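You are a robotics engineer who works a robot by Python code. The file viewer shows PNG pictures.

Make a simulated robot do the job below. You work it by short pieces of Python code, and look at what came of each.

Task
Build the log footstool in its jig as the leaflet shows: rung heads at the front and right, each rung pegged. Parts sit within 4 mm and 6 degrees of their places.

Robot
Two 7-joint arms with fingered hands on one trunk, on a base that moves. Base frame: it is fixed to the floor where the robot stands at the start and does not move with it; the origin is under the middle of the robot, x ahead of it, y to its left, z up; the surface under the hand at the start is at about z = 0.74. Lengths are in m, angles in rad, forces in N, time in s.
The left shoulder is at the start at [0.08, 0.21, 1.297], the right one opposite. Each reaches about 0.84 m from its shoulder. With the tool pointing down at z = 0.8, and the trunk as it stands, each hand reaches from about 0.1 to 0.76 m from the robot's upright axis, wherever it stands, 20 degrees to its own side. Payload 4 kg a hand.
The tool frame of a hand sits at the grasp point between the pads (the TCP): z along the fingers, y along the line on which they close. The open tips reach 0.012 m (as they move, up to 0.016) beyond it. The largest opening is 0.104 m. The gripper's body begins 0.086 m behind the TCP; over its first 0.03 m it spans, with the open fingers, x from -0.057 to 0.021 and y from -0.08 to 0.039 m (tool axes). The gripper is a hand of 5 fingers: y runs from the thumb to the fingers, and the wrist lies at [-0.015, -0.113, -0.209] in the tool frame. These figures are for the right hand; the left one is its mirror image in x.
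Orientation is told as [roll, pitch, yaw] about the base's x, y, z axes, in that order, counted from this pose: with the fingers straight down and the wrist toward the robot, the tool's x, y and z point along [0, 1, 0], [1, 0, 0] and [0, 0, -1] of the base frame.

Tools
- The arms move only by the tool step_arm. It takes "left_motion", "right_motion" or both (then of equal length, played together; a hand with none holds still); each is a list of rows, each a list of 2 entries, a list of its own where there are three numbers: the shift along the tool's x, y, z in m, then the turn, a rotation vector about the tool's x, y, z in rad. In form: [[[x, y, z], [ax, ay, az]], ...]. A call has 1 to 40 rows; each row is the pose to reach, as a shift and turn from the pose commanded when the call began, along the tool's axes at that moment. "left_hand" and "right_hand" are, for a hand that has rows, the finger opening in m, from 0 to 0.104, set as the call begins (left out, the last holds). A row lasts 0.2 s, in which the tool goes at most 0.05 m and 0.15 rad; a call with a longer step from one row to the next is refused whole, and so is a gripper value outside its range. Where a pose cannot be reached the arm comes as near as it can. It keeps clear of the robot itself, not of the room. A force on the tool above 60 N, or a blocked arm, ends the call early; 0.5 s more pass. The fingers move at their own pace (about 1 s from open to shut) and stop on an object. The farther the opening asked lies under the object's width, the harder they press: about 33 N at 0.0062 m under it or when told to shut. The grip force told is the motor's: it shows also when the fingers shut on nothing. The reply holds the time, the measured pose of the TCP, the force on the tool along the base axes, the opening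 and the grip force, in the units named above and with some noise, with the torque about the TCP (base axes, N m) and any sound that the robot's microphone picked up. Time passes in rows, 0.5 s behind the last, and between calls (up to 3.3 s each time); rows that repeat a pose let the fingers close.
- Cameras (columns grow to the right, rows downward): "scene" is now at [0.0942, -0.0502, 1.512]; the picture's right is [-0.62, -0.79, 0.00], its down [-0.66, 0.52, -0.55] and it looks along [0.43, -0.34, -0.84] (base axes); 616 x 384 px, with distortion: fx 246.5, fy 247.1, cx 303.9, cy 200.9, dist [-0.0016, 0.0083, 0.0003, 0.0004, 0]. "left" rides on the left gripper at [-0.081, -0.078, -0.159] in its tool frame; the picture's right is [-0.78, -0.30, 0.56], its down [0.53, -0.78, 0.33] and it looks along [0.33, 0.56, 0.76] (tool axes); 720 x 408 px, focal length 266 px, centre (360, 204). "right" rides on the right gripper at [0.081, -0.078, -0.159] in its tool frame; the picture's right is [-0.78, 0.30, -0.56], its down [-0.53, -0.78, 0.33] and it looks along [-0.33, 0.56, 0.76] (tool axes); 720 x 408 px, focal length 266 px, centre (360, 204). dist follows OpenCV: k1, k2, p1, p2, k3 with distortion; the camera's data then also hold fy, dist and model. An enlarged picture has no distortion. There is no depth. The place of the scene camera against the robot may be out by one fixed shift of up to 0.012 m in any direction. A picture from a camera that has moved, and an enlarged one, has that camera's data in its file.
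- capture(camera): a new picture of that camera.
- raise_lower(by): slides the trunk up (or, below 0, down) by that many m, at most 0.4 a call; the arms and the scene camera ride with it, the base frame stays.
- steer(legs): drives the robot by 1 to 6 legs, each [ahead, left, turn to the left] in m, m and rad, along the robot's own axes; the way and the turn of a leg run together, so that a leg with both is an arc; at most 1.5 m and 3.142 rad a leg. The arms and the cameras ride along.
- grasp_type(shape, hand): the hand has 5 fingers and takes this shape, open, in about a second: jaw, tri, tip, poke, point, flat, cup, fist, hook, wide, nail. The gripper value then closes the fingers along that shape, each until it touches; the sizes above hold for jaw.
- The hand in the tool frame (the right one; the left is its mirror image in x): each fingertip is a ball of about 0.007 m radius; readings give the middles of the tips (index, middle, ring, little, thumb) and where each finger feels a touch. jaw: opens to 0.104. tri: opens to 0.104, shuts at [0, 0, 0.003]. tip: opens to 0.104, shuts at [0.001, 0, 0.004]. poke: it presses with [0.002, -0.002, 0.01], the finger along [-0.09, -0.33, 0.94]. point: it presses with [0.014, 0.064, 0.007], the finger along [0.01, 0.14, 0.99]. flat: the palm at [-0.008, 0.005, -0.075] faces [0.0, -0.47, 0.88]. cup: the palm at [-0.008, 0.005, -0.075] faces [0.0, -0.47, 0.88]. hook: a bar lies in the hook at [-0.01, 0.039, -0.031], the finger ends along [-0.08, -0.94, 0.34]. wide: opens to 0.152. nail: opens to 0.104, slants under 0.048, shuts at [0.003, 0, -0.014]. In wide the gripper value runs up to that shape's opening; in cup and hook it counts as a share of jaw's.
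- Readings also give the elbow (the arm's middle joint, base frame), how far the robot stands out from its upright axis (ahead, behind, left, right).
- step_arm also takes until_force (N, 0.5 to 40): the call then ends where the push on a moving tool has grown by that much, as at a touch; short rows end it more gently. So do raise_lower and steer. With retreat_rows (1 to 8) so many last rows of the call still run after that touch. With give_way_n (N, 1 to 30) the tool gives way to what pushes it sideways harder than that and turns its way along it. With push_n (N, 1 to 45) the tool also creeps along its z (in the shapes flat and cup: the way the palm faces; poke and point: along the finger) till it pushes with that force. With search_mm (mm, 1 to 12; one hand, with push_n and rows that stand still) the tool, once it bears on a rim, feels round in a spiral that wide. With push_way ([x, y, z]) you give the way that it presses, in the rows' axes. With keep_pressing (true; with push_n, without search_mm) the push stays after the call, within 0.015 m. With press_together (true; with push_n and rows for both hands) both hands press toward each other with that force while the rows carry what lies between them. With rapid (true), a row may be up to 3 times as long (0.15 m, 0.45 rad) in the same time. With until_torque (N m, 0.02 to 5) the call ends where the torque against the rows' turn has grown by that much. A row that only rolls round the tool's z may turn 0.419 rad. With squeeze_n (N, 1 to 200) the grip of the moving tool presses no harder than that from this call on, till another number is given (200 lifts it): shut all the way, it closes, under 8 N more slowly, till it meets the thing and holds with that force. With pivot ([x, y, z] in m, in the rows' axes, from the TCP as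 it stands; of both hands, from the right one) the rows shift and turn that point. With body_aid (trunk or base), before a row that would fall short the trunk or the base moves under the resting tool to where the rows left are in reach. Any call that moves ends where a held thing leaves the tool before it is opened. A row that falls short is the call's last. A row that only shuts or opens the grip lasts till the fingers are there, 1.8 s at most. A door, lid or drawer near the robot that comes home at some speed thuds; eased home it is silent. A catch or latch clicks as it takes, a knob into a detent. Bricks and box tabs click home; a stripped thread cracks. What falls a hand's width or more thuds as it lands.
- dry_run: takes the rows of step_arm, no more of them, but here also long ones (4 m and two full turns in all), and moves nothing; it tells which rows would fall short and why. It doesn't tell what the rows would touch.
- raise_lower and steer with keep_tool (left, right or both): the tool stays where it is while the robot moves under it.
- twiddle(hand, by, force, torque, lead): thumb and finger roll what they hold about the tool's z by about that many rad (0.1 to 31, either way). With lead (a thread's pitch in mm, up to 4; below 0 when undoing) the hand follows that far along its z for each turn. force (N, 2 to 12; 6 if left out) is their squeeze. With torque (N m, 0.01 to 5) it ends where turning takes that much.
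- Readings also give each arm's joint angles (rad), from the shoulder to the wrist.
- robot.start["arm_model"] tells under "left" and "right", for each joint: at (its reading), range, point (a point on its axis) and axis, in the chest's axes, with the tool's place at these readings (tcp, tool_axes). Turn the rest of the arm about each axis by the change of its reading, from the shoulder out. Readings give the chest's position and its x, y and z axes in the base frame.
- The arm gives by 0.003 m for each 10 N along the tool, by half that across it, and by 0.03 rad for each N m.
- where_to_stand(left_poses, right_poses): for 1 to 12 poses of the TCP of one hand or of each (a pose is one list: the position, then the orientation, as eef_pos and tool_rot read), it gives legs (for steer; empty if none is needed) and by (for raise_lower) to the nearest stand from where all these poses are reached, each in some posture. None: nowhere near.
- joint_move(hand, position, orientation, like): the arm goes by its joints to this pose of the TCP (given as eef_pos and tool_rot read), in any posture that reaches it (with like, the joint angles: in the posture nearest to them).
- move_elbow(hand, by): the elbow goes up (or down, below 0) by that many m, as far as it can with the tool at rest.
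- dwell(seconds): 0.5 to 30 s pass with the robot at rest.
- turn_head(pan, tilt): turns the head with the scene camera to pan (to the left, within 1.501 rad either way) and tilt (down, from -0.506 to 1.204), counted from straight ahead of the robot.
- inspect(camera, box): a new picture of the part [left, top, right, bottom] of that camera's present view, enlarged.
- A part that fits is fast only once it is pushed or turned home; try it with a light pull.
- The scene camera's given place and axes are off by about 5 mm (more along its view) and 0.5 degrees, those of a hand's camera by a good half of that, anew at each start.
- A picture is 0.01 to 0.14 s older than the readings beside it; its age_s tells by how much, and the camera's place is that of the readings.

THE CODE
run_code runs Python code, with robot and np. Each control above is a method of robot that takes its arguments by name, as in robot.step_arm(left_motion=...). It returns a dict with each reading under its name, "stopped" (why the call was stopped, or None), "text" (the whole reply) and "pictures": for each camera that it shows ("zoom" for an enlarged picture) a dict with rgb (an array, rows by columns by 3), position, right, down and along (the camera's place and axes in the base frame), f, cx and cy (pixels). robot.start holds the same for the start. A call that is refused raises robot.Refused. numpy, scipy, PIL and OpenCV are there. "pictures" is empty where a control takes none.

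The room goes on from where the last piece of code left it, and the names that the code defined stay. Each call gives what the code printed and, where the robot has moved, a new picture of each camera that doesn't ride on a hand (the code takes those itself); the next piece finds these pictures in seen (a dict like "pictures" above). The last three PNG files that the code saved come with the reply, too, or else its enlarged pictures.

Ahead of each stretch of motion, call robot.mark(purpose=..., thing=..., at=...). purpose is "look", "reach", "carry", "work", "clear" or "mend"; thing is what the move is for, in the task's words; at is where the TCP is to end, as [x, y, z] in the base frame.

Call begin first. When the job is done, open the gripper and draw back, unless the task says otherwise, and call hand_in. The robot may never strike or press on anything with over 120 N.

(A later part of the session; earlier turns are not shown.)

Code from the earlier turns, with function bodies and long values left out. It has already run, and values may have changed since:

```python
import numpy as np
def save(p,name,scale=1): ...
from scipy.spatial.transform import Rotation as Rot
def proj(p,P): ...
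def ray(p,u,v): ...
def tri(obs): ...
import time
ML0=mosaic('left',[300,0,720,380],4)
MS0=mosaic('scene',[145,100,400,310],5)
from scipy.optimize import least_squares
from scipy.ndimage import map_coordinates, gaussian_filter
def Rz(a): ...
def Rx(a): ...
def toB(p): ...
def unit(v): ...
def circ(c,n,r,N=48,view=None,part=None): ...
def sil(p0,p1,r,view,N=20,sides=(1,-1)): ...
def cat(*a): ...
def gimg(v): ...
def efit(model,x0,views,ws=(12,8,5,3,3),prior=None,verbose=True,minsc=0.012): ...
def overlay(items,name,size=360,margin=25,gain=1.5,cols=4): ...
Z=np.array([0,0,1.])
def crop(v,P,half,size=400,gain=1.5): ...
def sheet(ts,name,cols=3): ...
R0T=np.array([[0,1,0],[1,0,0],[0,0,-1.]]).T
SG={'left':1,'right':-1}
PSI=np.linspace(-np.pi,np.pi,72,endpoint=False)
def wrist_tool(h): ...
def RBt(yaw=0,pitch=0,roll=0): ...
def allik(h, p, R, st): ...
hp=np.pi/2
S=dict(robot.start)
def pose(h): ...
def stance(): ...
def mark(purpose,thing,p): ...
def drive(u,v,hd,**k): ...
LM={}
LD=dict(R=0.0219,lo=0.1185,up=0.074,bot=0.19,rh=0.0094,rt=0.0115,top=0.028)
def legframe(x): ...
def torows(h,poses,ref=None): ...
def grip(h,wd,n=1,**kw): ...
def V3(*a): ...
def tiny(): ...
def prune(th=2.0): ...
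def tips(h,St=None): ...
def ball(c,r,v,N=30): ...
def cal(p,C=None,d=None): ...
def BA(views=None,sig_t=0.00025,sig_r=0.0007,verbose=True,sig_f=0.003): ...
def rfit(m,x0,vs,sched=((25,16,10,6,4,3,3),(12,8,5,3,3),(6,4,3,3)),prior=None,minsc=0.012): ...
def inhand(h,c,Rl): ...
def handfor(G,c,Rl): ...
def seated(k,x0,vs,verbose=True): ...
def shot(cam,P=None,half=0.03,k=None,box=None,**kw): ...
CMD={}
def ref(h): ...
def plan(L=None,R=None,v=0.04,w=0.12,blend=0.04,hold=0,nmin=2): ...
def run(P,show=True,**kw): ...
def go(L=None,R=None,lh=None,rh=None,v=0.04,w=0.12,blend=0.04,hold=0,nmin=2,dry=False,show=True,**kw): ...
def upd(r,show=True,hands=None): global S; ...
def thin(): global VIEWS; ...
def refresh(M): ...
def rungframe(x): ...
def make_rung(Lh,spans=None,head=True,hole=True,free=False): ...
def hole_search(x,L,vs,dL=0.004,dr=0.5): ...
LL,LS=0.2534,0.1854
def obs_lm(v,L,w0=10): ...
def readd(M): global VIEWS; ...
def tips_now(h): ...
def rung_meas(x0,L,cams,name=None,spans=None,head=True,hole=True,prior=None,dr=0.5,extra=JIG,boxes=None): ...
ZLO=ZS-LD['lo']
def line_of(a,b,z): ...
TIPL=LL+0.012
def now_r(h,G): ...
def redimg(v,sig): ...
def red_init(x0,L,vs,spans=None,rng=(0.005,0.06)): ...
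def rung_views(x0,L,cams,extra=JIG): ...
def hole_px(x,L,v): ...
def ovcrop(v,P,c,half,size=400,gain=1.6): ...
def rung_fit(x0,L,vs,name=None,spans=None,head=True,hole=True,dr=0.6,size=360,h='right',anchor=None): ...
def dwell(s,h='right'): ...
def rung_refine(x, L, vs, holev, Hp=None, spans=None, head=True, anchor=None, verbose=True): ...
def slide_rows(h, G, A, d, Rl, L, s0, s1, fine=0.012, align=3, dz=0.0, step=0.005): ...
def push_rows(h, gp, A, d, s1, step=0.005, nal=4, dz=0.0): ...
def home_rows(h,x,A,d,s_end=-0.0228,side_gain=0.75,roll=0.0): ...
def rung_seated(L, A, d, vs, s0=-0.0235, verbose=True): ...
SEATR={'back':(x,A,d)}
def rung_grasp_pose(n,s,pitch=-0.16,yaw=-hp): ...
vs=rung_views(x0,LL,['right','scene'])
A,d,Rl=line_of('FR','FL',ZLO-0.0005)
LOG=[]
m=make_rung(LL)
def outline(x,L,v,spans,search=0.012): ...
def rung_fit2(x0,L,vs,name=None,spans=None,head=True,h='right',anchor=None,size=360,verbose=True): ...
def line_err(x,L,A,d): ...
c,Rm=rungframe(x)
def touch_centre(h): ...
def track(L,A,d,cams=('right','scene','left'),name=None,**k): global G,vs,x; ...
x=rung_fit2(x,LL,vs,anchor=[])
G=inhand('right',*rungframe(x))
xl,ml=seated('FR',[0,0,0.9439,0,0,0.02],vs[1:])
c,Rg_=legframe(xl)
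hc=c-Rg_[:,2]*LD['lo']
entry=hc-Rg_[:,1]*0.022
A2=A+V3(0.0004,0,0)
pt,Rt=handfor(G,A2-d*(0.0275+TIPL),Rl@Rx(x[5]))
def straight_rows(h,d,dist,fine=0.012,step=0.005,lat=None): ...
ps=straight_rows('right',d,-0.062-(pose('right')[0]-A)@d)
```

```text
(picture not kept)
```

```python
c,Rm=rungframe(x); hc=c-Rm[:,0]*0.0113; hc[2]=ZLO-0.0065; Rg=RBt(0.003,0.1,0.22); GH=V3(-0.0005,-0.001,0.0035); pt=hc-Rg@GH
r0=ref('right'); P=plan(R=[(r0[0]-d*0.01,r0[1],0.005),(pt,Rg)],v=0.035,w=0.1); P['right']=[r0]*2+P['right']
mark('reach','long rung',pt); run(P,right_hand=0.046)
vs=rung_views(x,LL,['right','scene','left']); x=rung_fit2(x,LL,vs,'a.png',spans=[(0.005,0.135),(0.195,LL+0.007)],anchor=[(A,0.0008)]); line_err(x,LL,A,d)
c,Rm=rungframe(x); ht=inhand('right',c-Rm[:,0]*0.0113,Rm)[0]; print('head in tool',ht)
```

```text
t=162.9  
   r [ 0.4329 -0.1272  0.8208] ypr [0.004 0.094 0.218] F [ 0.1 -0.3  0.1] M [-0.02 -0.05 -0.02] w 0.0453 g 0.1 elb [ 0.04 -0.23  1.03]
     off target (mm) [-3.3 -2.6 -1.3]
  marks [5, 8, 8]
  edges [[30, 39], [24, 61], [38, 23]] hole scores [0.0, 0.47, 0.51] hole res [[-0.1, -0.2], [0.2, -0.1]] r [8.85 8.55 8.9 ] cost 65.9 x [ 0.435  -0.1134  0.8198  1.5932 -0.0271  0.2898]
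  tip along 96.6 side 2.3 up 2.3 mm; slope side 0.0195 up 0.0271; roll 0.290
head in tool [0.0022 0.0026 0.0016]
at 163 s; pictures: scene, a.png
```

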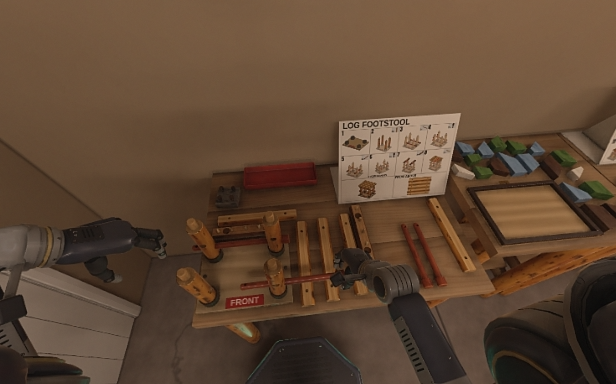

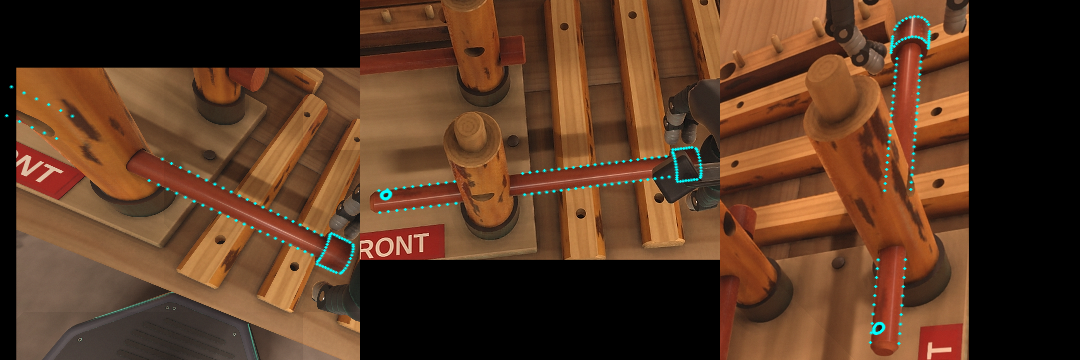

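```python
r0=ref('right'); p,R=pose('right'); pt=r0[0]+R@(ht-GH); go(R=[(pt,r0[1])],rh=0.040,nmin=2)
grip('right',0.0,squeeze_n=10)
vs=rung_views(x,LL,['right','scene','left']); x=rung_fit2(x,LL,vs,None,spans=[(0.005,0.135),(0.195,LL+0.007)],anchor=[(A,0.0008)]); line_err(x,LL,A,d)
c,Rm=rungframe(x); print('head in tool',inhand('right',c-Rm[:,0]*0.0113,Rm)[0]); G=inhand('right',c,Rm)
pt,Rt=handfor(G,A+d*(0.169-TIPL),Rl); print(pt,Rot.from_matrix(Rt@R0T.T).as_euler('ZYX')); W=[(pt-d*0.04,Rt,0.02),(pt,Rt)]
r=go(R=W,v=0.01,w=0.06,dry=True)
if 'every row' in r['text'] and touch_centre('right') is not None:
    mark('work','long rung',pt); go(R=W,v=0.01,w=0.06)
    e,a=track(LL,A,d,spans=[(0.005,0.065),(0.12,LL+0.007)],anchor=[(A,0.001)])
    xl2,ml=seated('FL',[0,0,0.9439,0,0,0.01],vs[1:])
tiny()
```

```text
t=163.7  
   r [ 0.4391 -0.1253  0.8237] ypr [0.004 0.094 0.216] F [ 0.3 -0.1 -0.3] M [ 0.01 -0.01  0.01] w 0.0398 g 0.0 elb [ 0.04 -0.23  1.04]
     off target (mm) [ 0.8 -1.6  0.1]
t=164.8  {'right_mean force': [-0.18, -0.11, 0.16], 'right_touch': [[0.0089, 0.0116, 0.0053], [-0.0088, 0.0108, 0.003], None, None, [-0.0002, -0.0165, 0.0046]]}
   r [ 0.4388 -0.1254  0.8236] ypr [0.004 0.095 0.217] F [-0.2 -0.3 -1.1] M [ 0.01 -0.01 -0.03] w 0.0237 g 10.2 elb [ 0.04 -0.23  1.03]
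  marks [5, 10, 5]
  edges [[23, 40], [28, 55], [37, 22]] hole scores [0.01, 0.48, 0.5] hole res [[0.0, -0.2], [0.3, 0.1]] r [8.62 8.68 8.88] cost 56.8 x [ 0.4332 -0.1138  0.8243  1.5853 -0.0114  0.302 ]
  tip along 96.4 side 2.0 up 2.6 mm; slope side 0.0116 up 0.0114; roll 0.302
head in tool [ 0.0003 -0.0054  0.    ]
[ 0.4373 -0.0529  0.8258] [-0.0088 -0.2071  0.2091]
dry 12 rows: every row is in reach
right 
t=167.4  {'right_touch': [[0.0078, 0.0113, 0.0056], [-0.0094, 0.0115, 0.0029], None, None, [-0.0003, -0.0168, 0.0038]]}
   r [ 0.4384 -0.0518  0.8272] ypr [-0.014 -0.201  0.209] F [ 0.2 -0.4  0.1] M [ 0.05 -0.02 -0.01] w 0.0223 g 10.1 elb [ 0.   -0.19  1.06]
     off target (mm) [1.1 1.1 1.4]
  marks [5, 8, 6]
  edges [[45, 38], [38, 62], [32, 44]] hole scores [0.06, 0.57, 0.71] hole res [[0.1, -0.2], [0.3, 0.2]] r [8.75 8.78 8.83] cost 23.0 x [ 0.4355 -0.0419  0.822   1.6085 -0.0247  0.011 ]
  tip along 168.1 side 5.6 up 3.9 mm; slope side 0.0348 up 0.0247; roll 0.011
  in hand: yaw -0.046 pitch 0.173 at [-0.001  -0.0036  0.0047] g 10.1 w 0.0223
  inliers [(66, 176), (144, 176)]
  seated FL [ 0.4304  0.2559  0.9438 -0.0022 -0.0026  0.0111] shift [-0.0002  0.0002]
at 167 s; pictures: scene, t.png
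```

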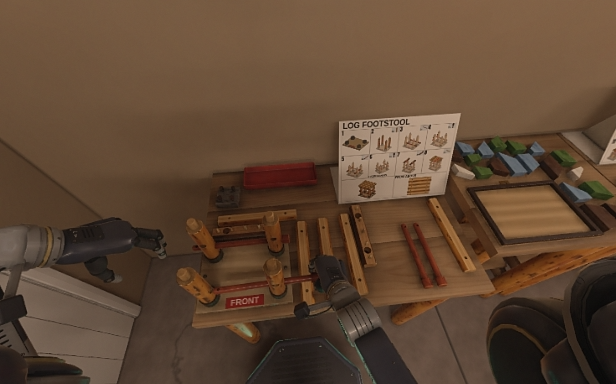

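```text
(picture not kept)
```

```python
def swing(h,x,L,A,d,adv,gain=1.0,zoff=0.0):
    c,Rm=rungframe(x); tip=c+Rm[:,0]*(L+0.012); s=(tip-A)@d; piv=c+Rm[:,0]*((A-c)@d); tgt=A+d*s+Z*zoff
    a=unit(tip-piv); b=unit(tgt-piv); D=Rot.from_rotvec(np.cross(a,b)*gain).as_matrix(); r0=ref(h); return piv+D@(r0[0]-piv)+d*adv,D@r0[1]
pt,Rt=swing('right',x,LL,A,d,0.003); print(pt-ref('right')[0]); mark('work','long rung',pt); go(R=[(pt,Rt)],v=0.005,w=0.03,nmin=3)
e,a=track(LL,A,d,spans=[(0.005,0.06),(0.12,LL+0.007)],anchor=[(A,0.001)]); tiny()
```

```text
[-0.0036  0.0029  0.0025]
t=168.4  {'right_touch': [[0.0085, 0.01, 0.0053], [-0.0091, 0.0112, 0.0035], None, None, [0.0004, -0.0175, 0.0049]]}
   r [ 0.4343 -0.0476  0.828 ] ypr [-0.04  -0.204  0.19 ] F [ 0.2 -1.2 -0.2] M [0.05 0.02 0.01] w 0.021 g 10.7 elb [-0.   -0.17  1.07]
     off target (mm) [ 0.1  1.8 -1. ]
  marks [4, 7, 5]
  edges [[47, 38], [42, 61], [43, 38]] hole scores [0.01, 0.53, 0.7] hole res [[-0.1, 0.0], [-0.0, -0.2]] r [8.76 8.78 8.85] cost 25.2 x [ 0.432  -0.0378  0.8234  1.5729 -0.0067 -0.0108]
  tip along 172.4 side -0.3 up 0.5 mm; slope side -0.0008 up 0.0067; roll -0.011
  in hand: yaw -0.040 pitch 0.174 at [-0.0008 -0.0032  0.004 ] g 10.7 w 0.021
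at 168 s; pictures: scene, t.png
```

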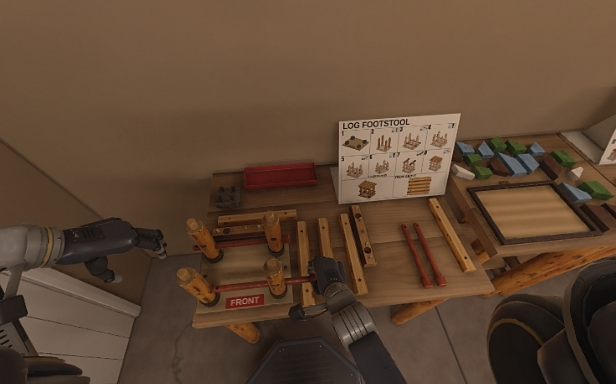

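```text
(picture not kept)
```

```python
c,Rm=rungframe(x); dist=-0.0224-(c-A)@d; print(dist)
ps=straight_rows('right',d,dist-0.002)+[(ref('right')[0]+d*dist,ref('right')[1])]; mark('work','long rung',ps[-1][0]); run({'right':ps},until_force=5)
vs=rung_views(now_r('right',G),LL,['right','scene','left']); x,y=rung_seated(LL,A,d,vs[1:]); m=make_rung(LL,[(0.05,0.197),(LL-0.007,LL+0.008)],False,True)
sheet([crop(vs[0],A-d*0.025,0.04,300)]+[ovcrop(v,m(x,v)[0],A+d*0.23,0.02,300) for v in vs[1:]],'a.png')
```

```text
0.07056356260455603
t=172.4  {'right_touch': [[0.0098, 0.0106, 0.0049], [-0.0085, 0.0117, 0.003], None, None, [0.0003, -0.0165, 0.0048]]}
   r [0.4344 0.0214 0.829 ] ypr [-0.038 -0.204  0.19 ] F [ 0.9 -0.8  1.5] M [ 0.03 -0.    0.02] w 0.021 g 9.9 elb [ 0.   -0.12  1.08]
     off target (mm) [ 0.3 -0.7  0.5]
  marks [3, 7, 4]
  single views [[0.2594, -0.5, 0.0386], [0.2537, -0.025, 0.5801]]
  face -23.2 mm, side/up at legs [-0.  -0.   0.3 -0.1] roll 0.028 hole [0.431  0.2854 0.8336]
at 172 s; pictures: scene, a.png
```

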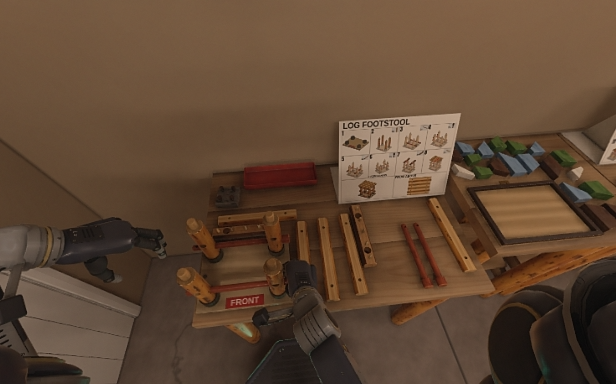

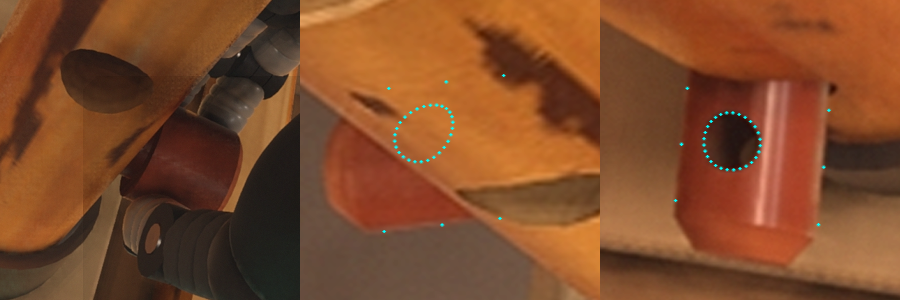

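```python
r0=ref('right'); mark('work','long rung',r0[0]+d*0.0016); run({'right':[(r0[0]+d*0.0016,r0[1])]})
mark('clear','long rung',pose('right')[0]); grip('right',0.044)
vs=rung_views(x,LL,['scene','left']); x,y=rung_seated(LL,A,d,vs); SEATR['front']=(x,A,d)
for k in ('FR','FL'): seated(k,[0,0,0.9439,0,0,0.0],vs)
# pegs in their block
P0=V3(0.82,0.235,0.785); vS=shot('scene',np.vstack([P0,LM['s4l']['c'],LM['s4r']['c'],LM['bBl']['c']]),half=0.06,k=6); vL=cal(ML0,None,refresh(ML0) and ML0['d'])
sheet([crop(vS,P0,0.06,500),crop(vL,P0,0.06,500)],'a.png'); print(proj(vS,P0),proj(vL,P0))
```

```text
t=173.0  {'right_touch': [[0.0093, 0.011, 0.0051], [-0.0089, 0.0123, 0.0029], None, None, [0.0001, -0.0161, 0.0035]]}
   r [0.4339 0.0229 0.8297] ypr [-0.038 -0.204  0.19 ] F [ 0.5 -0.4  0.5] M [-0.01 -0.    0.06] w 0.021 g 10.2 elb [ 0.   -0.12  1.07]
     off target (mm) [-0.4 -0.4  1. ]
t=174.7  {'right_mean force': [0.08, -0.2, 0.34]}
   r [0.434  0.0232 0.8294] ypr [-0.04  -0.204  0.19 ] F [0.5 0.5 0.7] M [-0.01  0.02 -0.03] w 0.0432 g 0.0 elb [ 0.   -0.12  1.07]
  marks [6, 3]
  single views [[0.2594, -0.5, 0.0951], [0.2558, -0.05, 0.5871]]
  face -21.1 mm, side/up at legs [-0.1 -0.   0.4 -0.1] roll 0.016 hole [0.4307 0.2875 0.8336]
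  inliers [(102, 144), (101, 144)]
  seated FR [ 0.4318  0.056   0.9431 -0.002  -0.002   0.0251] shift [0.0004 0.0005]
  inliers [(145, 176), (125, 176)]
  seated FL [ 0.4303  0.2556  0.9442 -0.0012 -0.0019  0.0108] shift [-0.0004  0.0001]
  reg scene ['s4r', 's4l', 'bBl'] [ 0.1  0.  -0.2 -0.   0.1 -0.1] res 0.07
[103.405   99.8086] [165.8925 446.9481]
at 175 s; pictures: scene, a.png
```

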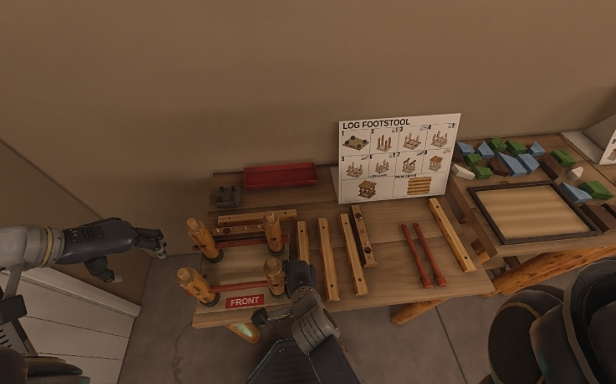

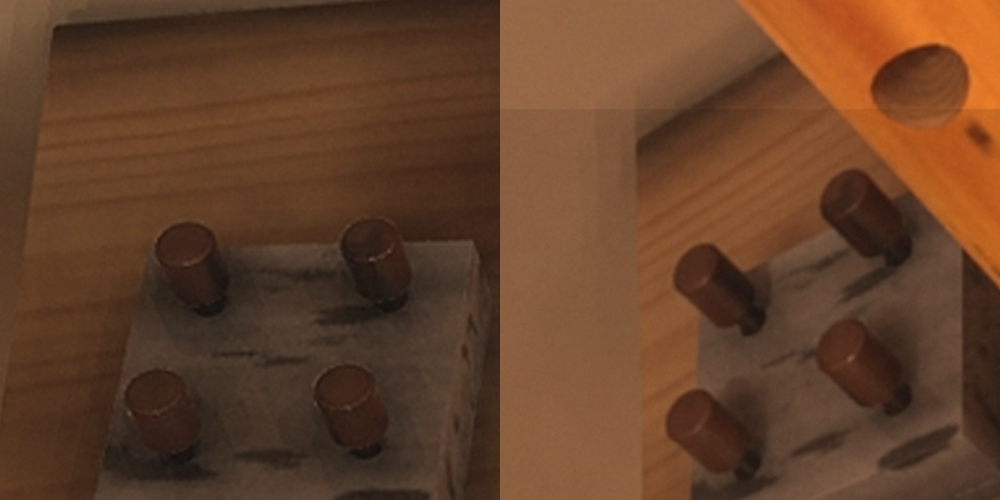

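```python
def uncrop(v,P,half,size,px):
    uv=proj(v,P); m=half*v['f']/((np.asarray(P)-v['position'])@v['along']); k=size/(2*m); return uv+(np.array(px,float)-size/2)/k
PD=dict(rh=0.0065,lh=0.02,rs=0.003,ls=0.026)
def pegframe(x): return np.array(x[:3],float),Rot.from_rotvec([x[3],x[4],0]).as_matrix()[:,2]
def make_peg(free=False,top=True,shaft=0.0,head=True,lower=True):
    def m(x,v):
        c,a=pegframe(x); D=dict(PD)
        if free: D.update(rh=x[5],lh=x[6],rs=x[7])
        parts=[]
        if head: parts.append(sil(c-a*0.002,c-a*(D['lh']-0.002),D['rh'],v,10))
        if top: parts.append(circ(c-a*0.0003,a,D['rh']-0.0003,16,v,('far',1.4)))
        if lower: parts.append(circ(c-a*(D['lh']-0.0003),a,D['rh']-0.0002,14,v,('near',1.3)))
        if shaft: parts.append(sil(c-a*(D['lh']+shaft[0]),c-a*(D['lh']+shaft[1]),D['rs'],v,max(3,int((shaft[1]-shaft[0])/0.0015))))
        return cat(*parts)
    return m
vS0=refresh(MS0); PEG={}; its=[]
for n,a,b in (('BLp',(187,245),(198,265)),('BRp',(370,241),(347,191)),('FLp',(157,391),(191,413)),('FRp',(346,388),(343,342))):
    X,rr=tri([(vS,*uncrop(vS,P0,0.06,500,a)),(vL,*uncrop(vL,P0,0.06,500,b))]); m=make_peg(True,shaft=(0.005,0.008))
    x_=efit(m,[*X,0,0,0.0068,0.02,0.003],[vS,vL,vS0],ws=(4,3,3),prior=[.003]*3+[.02,.02,.001,.003,.001],minsc=0.008,verbose=False); print(n,X,rr,x_); PEG[n]=x_[:5]; its+=[(vL,m(x_,vL)[0])]
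print('block',tri([(vS,*uncrop(vS,P0,0.06,500,(179,456))),(vL,*uncrop(vL,P0,0.06,500,(246,466)))]))
overlay(its,'a.png',size=280,margin=12,gain=2.2)
```

```text
BLp [0.8217 0.2493 0.7871] [0.0003 0.0003] [ 0.8223  0.2504  0.7871  0.0073 -0.0058  0.0068  0.0213  0.0029]
BRp [0.8196 0.206  0.7858] [0.0005 0.0005] [ 0.8187  0.2064  0.7872 -0.0052 -0.0149  0.0068  0.0214  0.0034]
FLp [0.7785 0.2529 0.7864] [0. 0.] [ 0.7783  0.2536  0.7872  0.0098 -0.0007  0.0067  0.0215  0.0032]
FRp [0.7749 0.209  0.7865] [0.0003 0.0003] [ 0.7747  0.2097  0.7874  0.0066 -0.004   0.0067  0.0208  0.0034]
block (array([0.7753, 0.2527, 0.7658]), array([0.0007, 0.0007]))
at 175 s; pictures: a.png
```

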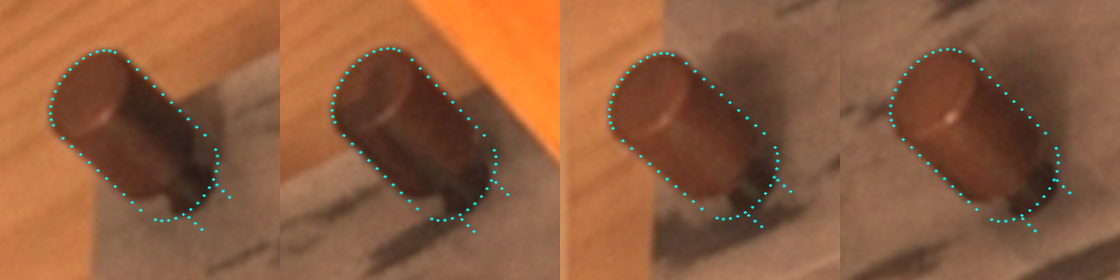

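```python
PD.update(rh=0.0068,lh=0.017,rs=0.003)
def segdist(a,b,c,d_):
    t=np.linspace(0,1,25)[:,None]; P=a+(b-a)*t; e=d_-c; u=np.clip(((P-c)@e)/(e@e),0,1)[:,None]; return np.linalg.norm(P-(c+u*e),axis=1).min()
def obst(top=False):
    O=[]
    for k in ('FR','BR','BL','FL'):
        c=LM[k]['c']; O+=[(V3(c[0],c[1],0.78),V3(c[0],c[1],0.925),0.024),(V3(c[0],c[1],0.93),V3(c[0],c[1],0.963),0.011)]
    if top:
        for v_ in (0.0554,0.2555): O.append((V3(0.40,v_,0.968),V3(0.595,v_,0.968),0.028))
    return O
def armclear(El,W,top=False):
    return min(min(segdist(El,W,a,b)-r_-0.045 for a,b,r_ in obst(top)),1)
def evalpose(h,p,ypr,st,psi=(-0.1,0.6),top=False):
    r=allik(h,V3(*p),RBt(*ypr),st)
    if r is None: return None
    q,El,mg,W=r; I=np.where((PSI>=psi[0])&(PSI<=psi[1]))[0]
    return mg[I].max(),q[0,3],min(armclear(El[i],W,top) for i in I[::2]),mg[(PSI>-0.4)&(PSI<1.6)].max()
def table(keys,sts,top=False):
    print(' '*18+''.join(str(tuple(s)).center(27) for s in sts))
    for n,h,p,ypr in keys:
        out=(n+' '+h[0]).ljust(18)
        for st in sts:
            e=evalpose(h,p,ypr,st,top=top); out+=('far' if e is None else 'm%.2f/%.2f q4 %.1f c%.3f'%(e[0],e[3],e[1],e[2])).center(27)
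        print(out)
LN=-0.35
KP=[('pegFL','left',(0.778,0.2536,0.782),(-0.2,0,LN)),('pegFR','left',(0.775,0.21,0.782),(-0.2,0,LN)),('pegBL','left',(0.822,0.25,0.782),(-0.2,0,LN)),('pegBR','left',(0.819,0.206,0.782),(-0.2,0,LN)),
('insFL','left',(0.431,0.2875,0.86),(0,0,LN)),('insBL','left',(0.562,0.288,0.86),(0,0,LN)),('backL','left',(0.595,0.2556,0.91),(-hp,0,LN)),('backR','left',(0.595,0.0556,0.91),(-hp,0,LN)),
('pick r3','right',(0.489,-0.396,0.757),(-hp,-0.15,0)),('pick r4','right',(0.489,-0.441,0.757),(-hp,0,0)),
('R start','right',(0.27,0.055,0.877),(-hp,0,0)),('R head','right',(0.285,0.055,0.872),(-hp,0,0.2)),('R end','right',(0.398,0.055,0.872),(-hp,0,0.2)),
('L start','right',(0.27,0.255,0.877),(-hp,0,0)),('L head','right',(0.285,0.255,0.872),(-hp,0,0.2)),('L end','right',(0.398,0.255,0.872),(-hp,0,0.2))]
table(KP,[(0.112,0.006,0,1.297),(0.11,0.2,0,1.22),(0.11,0.25,-0.3,1.25),(0.0,0.2,-0.3,1.3),(0.0,0.3,-0.5,1.35)])
```

```text
(0.112, 0.006, 0, 1.297)     (0.11, 0.2, 0, 1.22)     (0.11, 0.25, -0.3, 1.25)    (0.0, 0.2, -0.3, 1.3)      (0.0, 0.3, -0.5, 1.35)  
pegFL l                       far              m1.27/1.29 q4 0.6 c0.057   m1.28/1.31 q4 0.9 c0.059             far                        far            
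pegFR l             m1.22/1.22 q4 0.1 c0.018   m1.30/1.30 q4 0.6 c0.025   m1.31/1.37 q4 0.9 c0.029             far                        far            
pegBL l                       far              m1.08/1.08 q4 0.1 c0.072   m1.35/1.35 q4 0.6 c0.067             far                        far            
pegBR l                       far                        far              m1.36/1.36 q4 0.6 c0.039             far                        far            
insFL l             m0.67/0.67 q4 1.9 c0.125   m0.29/0.29 q4 2.3 c0.130   m0.30/0.30 q4 2.3 c0.130   m0.63/0.63 q4 1.9 c0.130   m0.76/0.76 q4 1.8 c0.130 
insBL l             m0.73/0.73 q4 1.6 c0.056   m0.65/0.65 q4 1.9 c0.085   m0.56/0.56 q4 2.0 c0.091   m1.00/1.00 q4 1.6 c0.088   m1.08/1.08 q4 1.5 c0.093 
backL l             m0.13/0.47 q4 0.7 c0.071   m0.22/0.67 q4 1.0 c0.077   m0.28/0.82 q4 1.3 c0.083   m0.37/0.57 q4 0.4 c0.129   m0.52/0.73 q4 0.5 c0.142 
backR l             m0.36/0.74 q4 0.8 c0.060   m0.52/0.77 q4 0.6 c0.044   m0.57/0.90 q4 0.9 c0.034             far                        far            
pick r3 r           m0.76/0.80 q4 1.3 c0.224   m0.95/1.06 q4 1.2 c0.126   m1.08/1.16 q4 0.8 c0.145             far                        far            
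pick r4 r           m0.85/0.96 q4 1.3 c0.260   m0.93/1.00 q4 1.1 c0.143   m1.13/1.17 q4 0.5 c0.186             far                        far            
R start r          m-0.31/0.27 q4 1.4 c0.130  m-0.58/0.25 q4 2.2 c0.116  m-0.29/0.16 q4 2.1 c0.170  m-0.10/0.04 q4 1.7 c0.176   m0.25/0.38 q4 1.6 c0.176 
R head r           m-0.31/0.22 q4 1.4 c0.140  m-0.49/0.20 q4 2.2 c0.120  m-0.15/0.14 q4 2.2 c0.184   m0.05/0.19 q4 1.7 c0.191   m0.42/0.56 q4 1.6 c0.191 
R end r            m-0.17/0.17 q4 1.3 c0.083  m-0.24/0.05 q4 2.1 c0.077   m0.01/0.18 q4 1.9 c0.108   m0.20/0.32 q4 1.4 c0.111   m0.50/0.61 q4 1.2 c0.111 
L start r                     far             m-0.52/0.15 q4 1.5 c0.073  m-0.47/0.15 q4 1.5 c0.127  m-0.14/-0.03 q4 1.0 c0.179  m0.03/0.12 q4 1.1 c0.186 
L head r                      far             m-0.53/0.09 q4 1.5 c0.080  m-0.37/0.11 q4 1.6 c0.132  m-0.05/0.04 q4 1.0 c0.193   m0.14/0.17 q4 1.2 c0.201 
L end r                       far             m-0.36/0.03 q4 1.4 c0.053  m-0.19/0.07 q4 1.4 c0.087   m0.18/0.23 q4 0.6 c0.121   m0.35/0.42 q4 0.7 c0.125
at 175 s; pictures: none, as the robot has not moved
```

```python
def virt(p,R,st):
    s=stance(); D=Rz(s[2]-st[2]); return V3(s[0],s[1],s[3])+D@(V3(*p)-V3(st[0],st[1],st[3])),D@R
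def vdry(h,poses,st):
    ps=[virt(p,RBt(*ypr),st) for p,ypr in poses]; r=robot.dry_run(**{h+'_motion':torows(h,ps,ref(h))}); return r['text'].split(h+' fingertips')[0].strip()
def bodyclear(h,p,ypr,st):
    R=RBt(*ypr); o=V3(st[0],st[1],st[3]); out=9
    for t,r_ in ((wrist_tool(h),0.06),(V3(-0.081*SG[h],-0.078,-0.159),0.03),(V3(0,0,-0.06),0.06)):
        q=Rz(st[2]).T@(V3(*p)+R@t-o); e=np.maximum(0,np.array([abs(q[0]+0.03)-0.14,abs(q[1])-0.14,-0.42-q[2]])); out=min(out,np.linalg.norm(e)-r_)
    return out
def score(keys,st):
    w=9
    for h,p,ypr in keys:
        r=allik(h,V3(*p),RBt(*ypr),st)
        if r is None: return -9
        w=min(w,r[2][(PSI>-0.2)&(PSI<0.9)].max(),(r[0][0,3]-0.25),bodyclear(h,p,ypr,st)*8)
    return w
def search(keys,us=np.arange(-0.2,0.121,0.04),vs_=np.arange(-0.2,0.41,0.05),hs=(-0.6,-0.3,0,0.3),zs=(1.2,1.3,1.38,1.45),n=3):
    res=sorted([(score(keys,(u,v_,h_,z)),(round(float(u),2),round(float(v_),2),h_,z)) for u in us for v_ in vs_ for h_ in hs for z in zs],reverse=True); return [(round(float(a),2),b) for a,b in res[:n]]
t=time.time()
for yaw,l2,pit,nm in ((-hp,0.2,0.0,'-90'),(-hp,0.2,0.4,'-90 pitch .4'),(hp,-0.75,0.0,'+90')):
    ins=lambda v_:[('right',(0.275,v_,0.877),(yaw,pit,0)),('right',(0.365,v_,0.877),(yaw,pit,0)),('right',(0.275,v_,0.872),(yaw,pit,l2)),('right',(0.398,v_,0.872),(yaw,pit,l2))]
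    pk=[('right',(0.489,-0.441,0.757),(yaw,0,0))]
    print(nm,'R',search(ins(0.055)),'\n  L',search(ins(0.255)),'\n  both',search(ins(0.055)+ins(0.255)),'\n  R+pick',search(ins(0.055)+pk),'\n  L+pick',search(ins(0.255)+pk),time.time()-t)
tiny()
```

```text
-90 R [(0.83, (-0.08, 0.4, 0.3, 1.45)), (0.79, (-0.12, 0.4, 0.3, 1.45)), (0.77, (-0.04, 0.4, 0, 1.45))] 
  L [(0.45, (-0.16, 0.4, 0.3, 1.45)), (0.42, (-0.12, 0.4, 0.3, 1.45)), (0.39, (-0.08, 0.4, 0.3, 1.45))] 
  both [(0.45, (-0.16, 0.4, 0.3, 1.45)), (0.42, (-0.12, 0.4, 0.3, 1.45)), (0.39, (-0.08, 0.4, 0.3, 1.45))] 
  R+pick [(0.13, (0.04, -0.05, 0.3, 1.45)), (0.1, (0.08, -0.0, 0.3, 1.45)), (0.06, (0.08, -0.05, 0.3, 1.45))] 
  L+pick [(0.05, (0.08, 0.1, 0.3, 1.38)), (0.02, (0.12, 0.15, 0.3, 1.38)), (0.01, (0.12, 0.1, 0.3, 1.38))] 11.617702722549438
-90 pitch .4 R [(0.77, (-0.04, 0.4, 0.3, 1.45)), (0.76, (-0.12, 0.4, 0.3, 1.45)), (0.76, (0.0, 0.4, 0.3, 1.45))] 
  L [(0.61, (-0.12, 0.4, 0.3, 1.45)), (0.61, (-0.08, 0.4, 0.3, 1.45)), (0.6, (-0.16, 0.4, 0.3, 1.45))] 
  both [(0.61, (-0.12, 0.4, 0.3, 1.45)), (0.61, (-0.08, 0.4, 0.3, 1.45)), (0.6, (-0.16, 0.4, 0.3, 1.45))] 
  R+pick [(0.23, (0.0, 0.05, 0.3, 1.38)), (0.21, (-0.04, -0.05, 0.3, 1.38)), (0.21, (0.0, -0.1, 0.3, 1.38))] 
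  L+pick [(0.19, (0.04, 0.1, 0.3, 1.38)), (0.17, (0.0, 0.05, 0.3, 1.38)), (0.17, (-0.08, -0.0, 0.3, 1.3))] 26.336033582687378
+90 R [(0.82, (-0.16, -0.05, 0.3, 1.3)), (0.81, (-0.12, -0.2, 0.3, 1.2)), (0.8, (-0.16, -0.15, 0.3, 1.2))] 
  L [(0.82, (-0.16, 0.15, 0.3, 1.3)), (0.81, (-0.12, -0.0, 0.3, 1.2)), (0.8, (-0.16, 0.05, 0.3, 1.2))] 
  both [(0.69, (-0.12, 0.15, 0, 1.3)), (0.67, (-0.12, 0.2, 0, 1.3)), (0.6, (-0.16, 0.25, 0, 1.3))] 
  R+pick [(0.54, (-0.08, -0.2, 0.3, 1.2)), (0.42, (-0.08, -0.15, 0.3, 1.2)), (0.38, (-0.04, -0.2, 0.3, 1.3))] 
  L+pick [(0.44, (0.12, -0.15, 0.3, 1.3)), (0.43, (0.12, -0.15, 0, 1.2)), (0.42, (0.0, -0.15, 0.3, 1.2))] 42.15060496330261
at 175 s; pictures: t.png
```

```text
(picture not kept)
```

```python
LN=-0.55; PP=-0.2
KP=[('pegFL','left',(0.778,0.2536,0.782),(-0.1,PP,LN)),('pegFR','left',(0.775,0.21,0.782),(-0.1,PP,LN)),('via','left',(0.66,0.33,0.88),(0,PP,LN)),('insFL','left',(0.431,0.2875,0.86),(0,PP,LN)),('insBL','left',(0.562,0.288,0.86),(0,PP,LN))]
st=(0.108,0.17,0,1.225); table(KP,[st]); print(vdry('left',[(k[2],k[3]) for k in KP],st))
p,R=pose('right'); W=[(p+V3(-0.005,-0.06,0.02),R,0.03),(V3(0.44,-0.32,0.95),RBt(0.8))]
mark('clear','long rung',W[-1][0]); go(R=W,rh=0.06)
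mark('reach','peg',(0.778,0.2536,0.782)); drive(0.108,0.17,0.0); upd(robot.raise_lower(by=-0.07)); CMD.clear(); print(stance())
upd(robot.grasp_type(shape='tip',hand='left'),False); print(S['left_fingertips'],S['left_gripper_width'])
```

```text
(0.108, 0.17, 0, 1.225)  
pegFL l             m1.46/1.46 q4 0.7 c0.058 
pegFR l             m1.49/1.49 q4 0.7 c0.025 
via l               m0.98/0.98 q4 1.6 c0.104 
insFL l             m0.39/0.39 q4 2.2 c0.157 
insBL l             m0.68/0.68 q4 1.9 c0.101 
every row is in reach
t=178.3  
   r [ 0.4389 -0.3183  0.9493] ypr [0.795 0.002 0.   ] F [ 0.2 -0.2  1. ] M [ 0.02 -0.03  0.02] w 0.058 g 0.1 elb [ 0.07 -0.41  1.12]
     off target (mm) [-1.1  1.7 -0.7]
t=180.3  
   l [0.4276 0.4763 1.0388] ypr [-0.974  0.003  0.   ] F [-0.5  0.5  0.3] M [-0.    0.01 -0.01] w 0.0682 g 0.1 elb [0.17 0.53 1.03]
   r [ 0.4351 -0.1499  0.9494] ypr [ 0.795  0.002 -0.002] F [-0.   0.5  0.4] M [ 0.01 -0.04  0.02] w 0.058 g 0.1 elb [ 0.07 -0.24  1.11]
stance [0.11   0.1796 0.     1.2975]
t=181.7  
   l [0.4291 0.4738 0.9692] ypr [-0.976  0.004  0.002] F [ 0.6 -0.6 -0.5] M [ 0.01 -0.04  0.03] w 0.0682 g 0.1 elb [0.17 0.53 0.96]
   r [ 0.4351 -0.1526  0.8802] ypr [0.796 0.001 0.   ] F [ 0.2 -0.3  0.2] M [-0.01  0.01  0.01] w 0.058 g 0.0 elb [ 0.07 -0.24  1.04]
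(np.float64(0.11004775683065103), np.float64(0.1795663977935234), 0.0, 1.227)
[[-0.0002, 0.0589, 0.0015], [0.0092, -0.0032, -0.0415], [0.0251, -0.0075, -0.0549], [0.0363, -0.008, -0.0619], [-0.0002, -0.0591, 0.0022]] 0.097
at 183 s; pictures: scene
```

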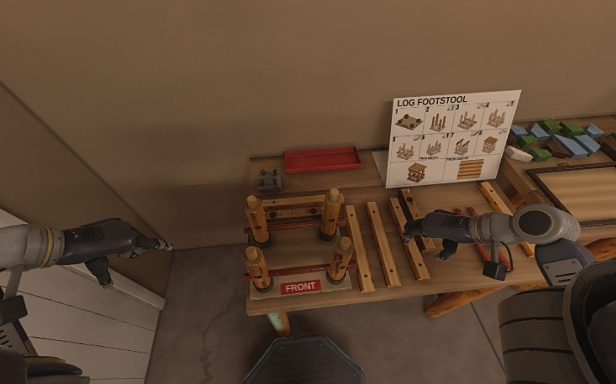

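```python
print(toB(S['chest position']),S['robot x, y, heading'],pose('left')[0],pose('right')[0])
vS=shot('scene',box=[235,160,440,305],k=5,w0=14); vL=shot('left',box=[280,0,720,300],w0=14); vR=shot('right',box=[0,0,400,300],w0=14)
for nm in ('back','front'):
    x_,A_,d_=SEATR[nm]; rung_seated(LL,A_,d_,[vS,vL],s0=-0.0215)
save(vS,'a.png',1.0)
```

```text
[0.107  0.1734 1.2271] [0.1568, 0.1406, -0.29] [0.427  0.4741 0.97  ] [ 0.435  -0.153   0.8797]
  reg scene ['s1f', 's1n', 's2f', 's2n', 's3f', 's3n', 's4l', 'bBr', 'FR', 'FL', 'bBl'] [ 0.  -0.1 -0.2 -0.3  0.   0. ] res 0.07
  reg left ['s4l', 'bBr', 'bBl'] [ 0.2  0.2  0.  -0.3  0.8  0.1] res 0.27
  reg right ['s1f', 's1n', 's2n'] [ 0.8  0.1  0.5  0.4  1.7 -1. ] res 0.26
  single views [[0.2537, -0.2, 0.4627], [0.2546, -0.2, 0.3303]]
  face -21.0 mm, side/up at legs [ 0.2 -1.7  0.7 -1.5] roll 0.011 hole [0.5623 0.288  0.8328]
  single views [[0.2537, -0.025, 0.4735], [0.2546, -0.025, 0.6155]]
  face -21.0 mm, side/up at legs [-0.1  0.  -0.1 -1. ] roll 0.013 hole [0.4312 0.2876 0.8326]
at 183 s; pictures: a.png
```

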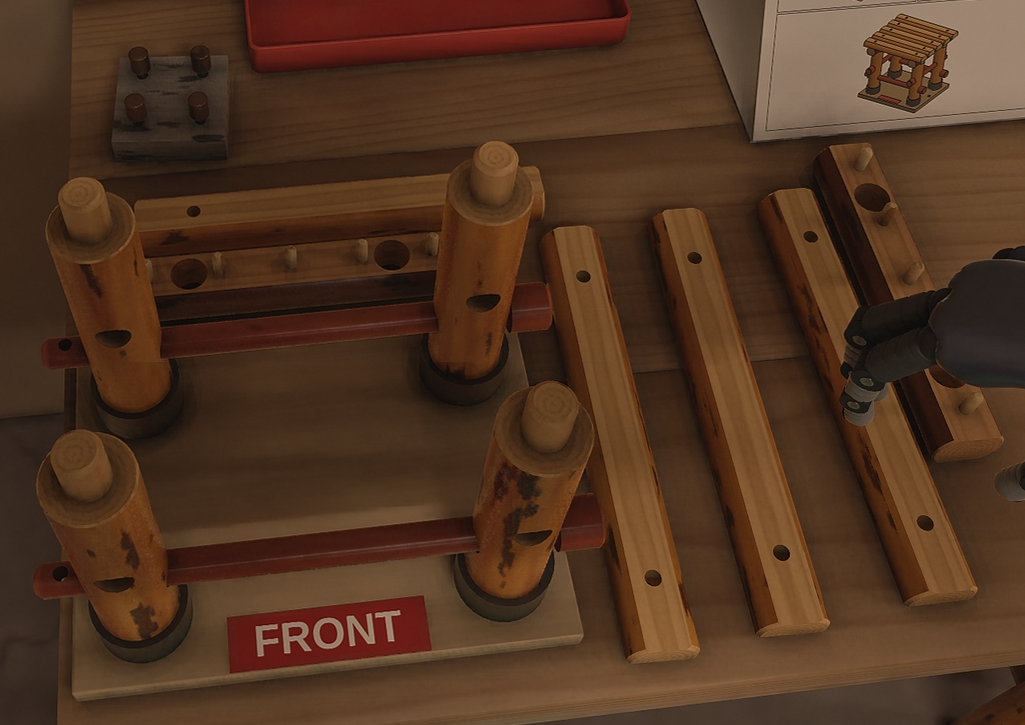

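```python
thin(); BA(sig_f=0.0007,sig_t=0.0004,sig_r=0.001,verbose=False); prune()
HOLE={'back':V3(0.5623,0.288,0.8328),'front':V3(0.4312,0.2876,0.8326)}
top=PEG['FLp'][:3]; Rg=RBt(-0.1,PP,LN); GP=V3(0,-0.001,0.003); pg=top-Z*0.0075-Rg@GP
W=[(V3(0.62,0.37,0.90),RBt(-0.35,PP*0.7,LN*0.7),0.08),(pg+Z*0.065,Rg,0.03),(pg+Z*0.028,Rg)]
mark('reach','peg',pg); go(L=W,lh=0.036); print(S['left_fingertips'])
vL=shot('left',box=[280,60,720,408]); vS=shot('scene',np.vstack([P0,LM['s4l']['c'],LM['s4r']['c'],LM['bBl']['c'],LM['s2f']['c']]),half=0.06,k=6)
save(vL,'a.png',0.5); sheet([crop(vS,P0+Z*0.02,0.08,500)],'b.png')
```

```text
t=186.8  
   l [0.7799 0.2573 0.8095] ypr [-0.103 -0.201 -0.553] F [ 0.2 -0.5 -0.7] M [-0.01 -0.    0.  ] w 0.0339 g 0.0 elb [0.36 0.46 0.99]
     off target (mm) [ 1.   2.1 -0.9]
[[-0.0002, 0.0255, 0.0037], [0.0091, -0.0034, -0.0479], [0.0251, -0.0075, -0.0549], [0.0353, -0.0089, -0.0623], [0.0, -0.026, 0.0026]]
  reg left ['s4r', 's4l'] [ 0.8 -0.   0.3 -0.   0.   0. ] res 0.09
  reg scene ['s1f', 's2f', 's4l', 'bBr', 'bBl'] [ 0.   0.1 -0.4 -0.1  0.1  0.2] res 0.11
at 187 s; pictures: scene, a.png, b.png
```

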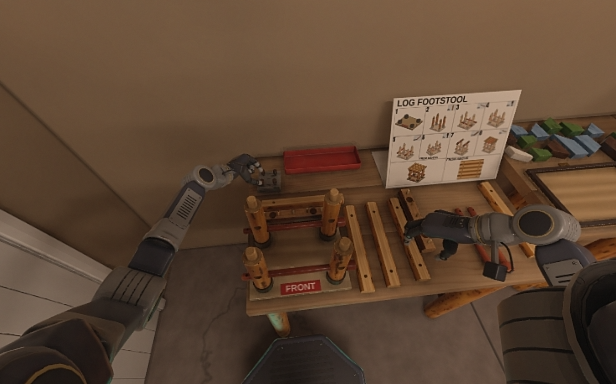

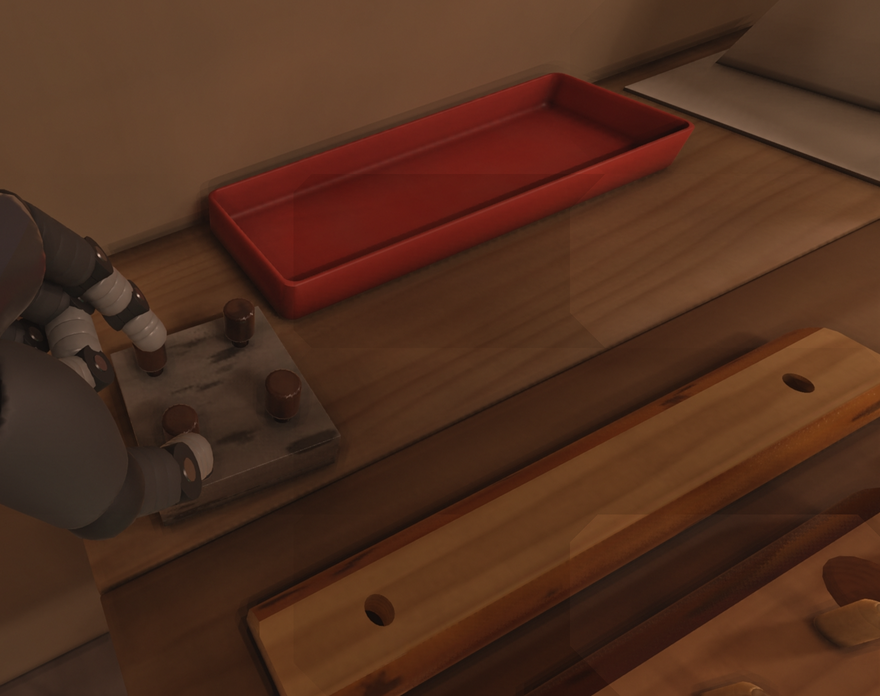

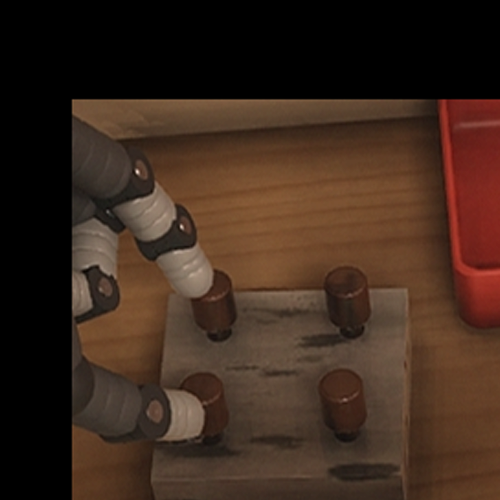

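```python
vL0=refresh(ML0); m=make_peg(True,shaft=(0.003,0.007))
x_=rfit(m,[*PEG['FRp'][:3],0,0,0.0068,0.017,0.003],[vL,vS,vL0],sched=((8,5,3,3),(4,3,3)),prior=[.003]*3+[.02,.02,.001,.001,.0005],minsc=0.008); print(x_)
PD.update(rh=x_[5],lh=x_[6],rs=x_[7]); m0=make_peg()
for n in PEG:
    PEG[n]=rfit(m0,[*PEG[n][:3],0,0],[vL,vS,vL0],sched=((8,5,3,3),(4,3,3)),prior=[.003]*3+[.02,.02],minsc=0.008); print(n,PEG[n])
T=tips('left')
sheet([ovcrop(v,np.vstack([m(x_,v)[0]]),x_[:3]-Z*0.01,0.018,300,2.2) for v in (vL,vS)]+[ovcrop(v,np.vstack([ball(T[0],.007,v)[0],ball(T[4],.007,v)[0],m0(PEG['FLp'],v)[0]]),(T[0]+T[4])/2-Z*0.005,0.036,300,2.0) for v in (vL,vS)],'a.png',4)
```

```text
inliers [(39, 56), (48, 56), (50, 56)]
[ 0.7744  0.2095  0.7889 -0.0032 -0.0037  0.0069  0.0163  0.0038]
  inliers [(27, 50), (37, 50), (46, 50)]
BLp [ 0.8214  0.2499  0.7892  0.0082 -0.0023]
  inliers [(38, 50), (47, 50), (44, 50)]
BRp [ 0.8183  0.2061  0.789  -0.0014 -0.0027]
  inliers [(26, 50), (42, 50), (47, 50)]
FLp [ 0.7779  0.2534  0.7887  0.0073 -0.0024]
  inliers [(38, 50), (48, 50), (47, 50)]
FRp [ 0.7743  0.2095  0.789   0.006  -0.0077]
at 187 s; pictures: a.png
```

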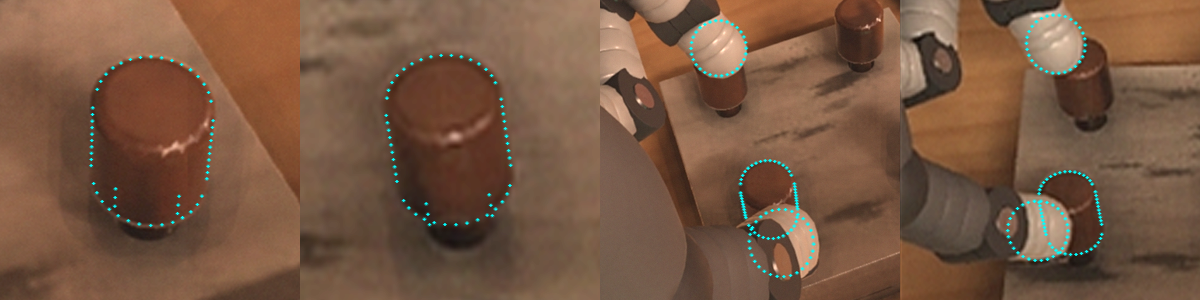

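```python
p,R=pose('left'); Pc=P0+Z*0.02
for n,a,b in (('idx DIP',(127,297),(184,228)),('idx PIP',(91,257),(141,172)),('thumb IP',(187,470),(155,412)),('mid DIP',(101,364),(103,288))):
    X,rr=tri([(vL,a[0]*2,a[1]*2),(vS,*uncrop(vS,Pc,0.08,500,b))]); print(n,R.T@(X-p),rr)
tiny()
```

```text
idx DIP [0.0024 0.0427 0.0007] [0.0008 0.0008]
idx PIP [-0.0043  0.0454 -0.0279] [0.0009 0.0009]
thumb IP [-0.0082 -0.0352 -0.0168] [0.0002 0.0002]
mid DIP [-0.001   0.0005 -0.0354] [0. 0.]
at 187 s; pictures: t.png
```

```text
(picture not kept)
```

```python
top=PEG['FLp'][:3]; Rg=RBt(0.1,-0.11,LN); GP=V3(0,-0.0005,0.003); pg=top-Z*0.0072-Rg@GP
mark('reach','peg',pg); go(L=[(pg+Z*0.014,Rg,0.008),(pg,Rg)],lh=0.026,v=0.008,w=0.08); print(S['left_fingertips'])
def pegviews(P,cams=('left','scene'),extra=None):
    out=[]
    for cam in cams:
        if cam=='left': out.append(shot('left',box=[300,100,720,408],k=5,verbose=False))
        else: out.append(shot(cam,np.vstack([P,extra if extra is not None else np.array([LM[k]['c'] for k in ('s4l','s4r','bBl','FL','FR','s1n')])]),half=0.04,k=6,verbose=False))
    print('  marks',[len(v['M']['obs']) for v in out]); return out
vs=pegviews(top); T=tips('left'); p,R=pose('left'); print('peg in tool',R.T@(top-Z*0.0072-p))
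sheet([ovcrop(v,np.vstack([ball(T[0],.007,v)[0],m0(PEG['FLp'],v)[0]]),top-Z*0.005,0.036,360,2.0) for v in vs],'a.png',4)
```

```text
t=188.6  
   l [0.7787 0.2556 0.7842] ypr [ 0.101 -0.112 -0.549] F [ 0.1  0.  -0.5] M [ 0.01 -0.01 -0.04] w 0.027 g 0.1 elb [0.35 0.45 0.98]
     off target (mm) [0.7 0.5 0.1]
[[0.0003, 0.0199, 0.0038], [0.0091, -0.0034, -0.0479], [0.0251, -0.0075, -0.0549], [0.0363, -0.0079, -0.0617], [0.0001, -0.0206, 0.0032]]
  marks [1, 7]
peg in tool [-0.0004 -0.0013  0.0032]
at 189 s; pictures: scene, a.png
```

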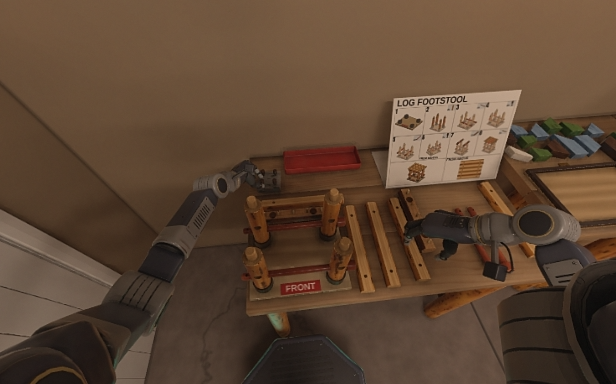

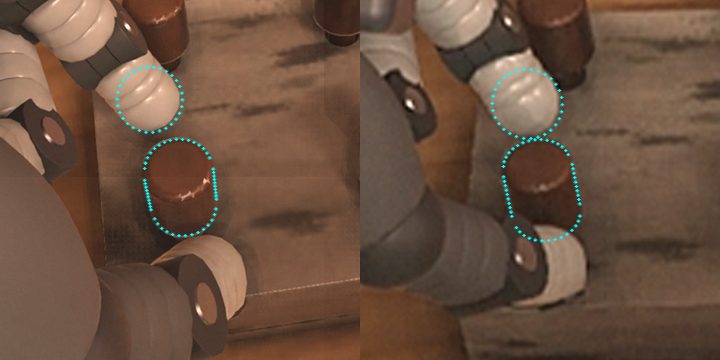

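```python
grip('left',0.0,squeeze_n=9); print(S['left_fingertips'])
vs=pegviews(top); x=rfit(m0,PEG['FLp'],vs,sched=((8,5,3,3),(4,3,3)),prior=[.003]*3+[.1,.1],minsc=0.008); print(x-PEG['FLp'])
sheet([ovcrop(v,m0(x,v)[0],top-Z*0.008,0.025,330,2.0) for v in vs],'a.png',4)
```

```text
t=190.1  {'left_mean force': [-0.17, -0.08, -0.05], 'left_touch': [[-0.001, 0.0057, 0.002], None, None, None, [-0.0002, -0.0078, 0.0042]]}
   l [0.7786 0.2557 0.7842] ypr [ 0.101 -0.11  -0.549] F [-0.6  0.  -0.1] M [-0.05 -0.02 -0.01] w 0.0095 g 9.2 elb [0.35 0.45 0.98]
[[-0.0012, 0.0103, 0.0042], [0.009, -0.0029, -0.0529], [0.0251, -0.0068, -0.0601], [0.0359, -0.008, -0.0665], [0.0001, -0.0139, 0.0032]]
  marks [1, 7]
  inliers [(25, 50), (35, 50)]
[ 0.0006 -0.0004 -0.0008  0.0459  0.0417]
at 190 s; pictures: scene, a.png
```

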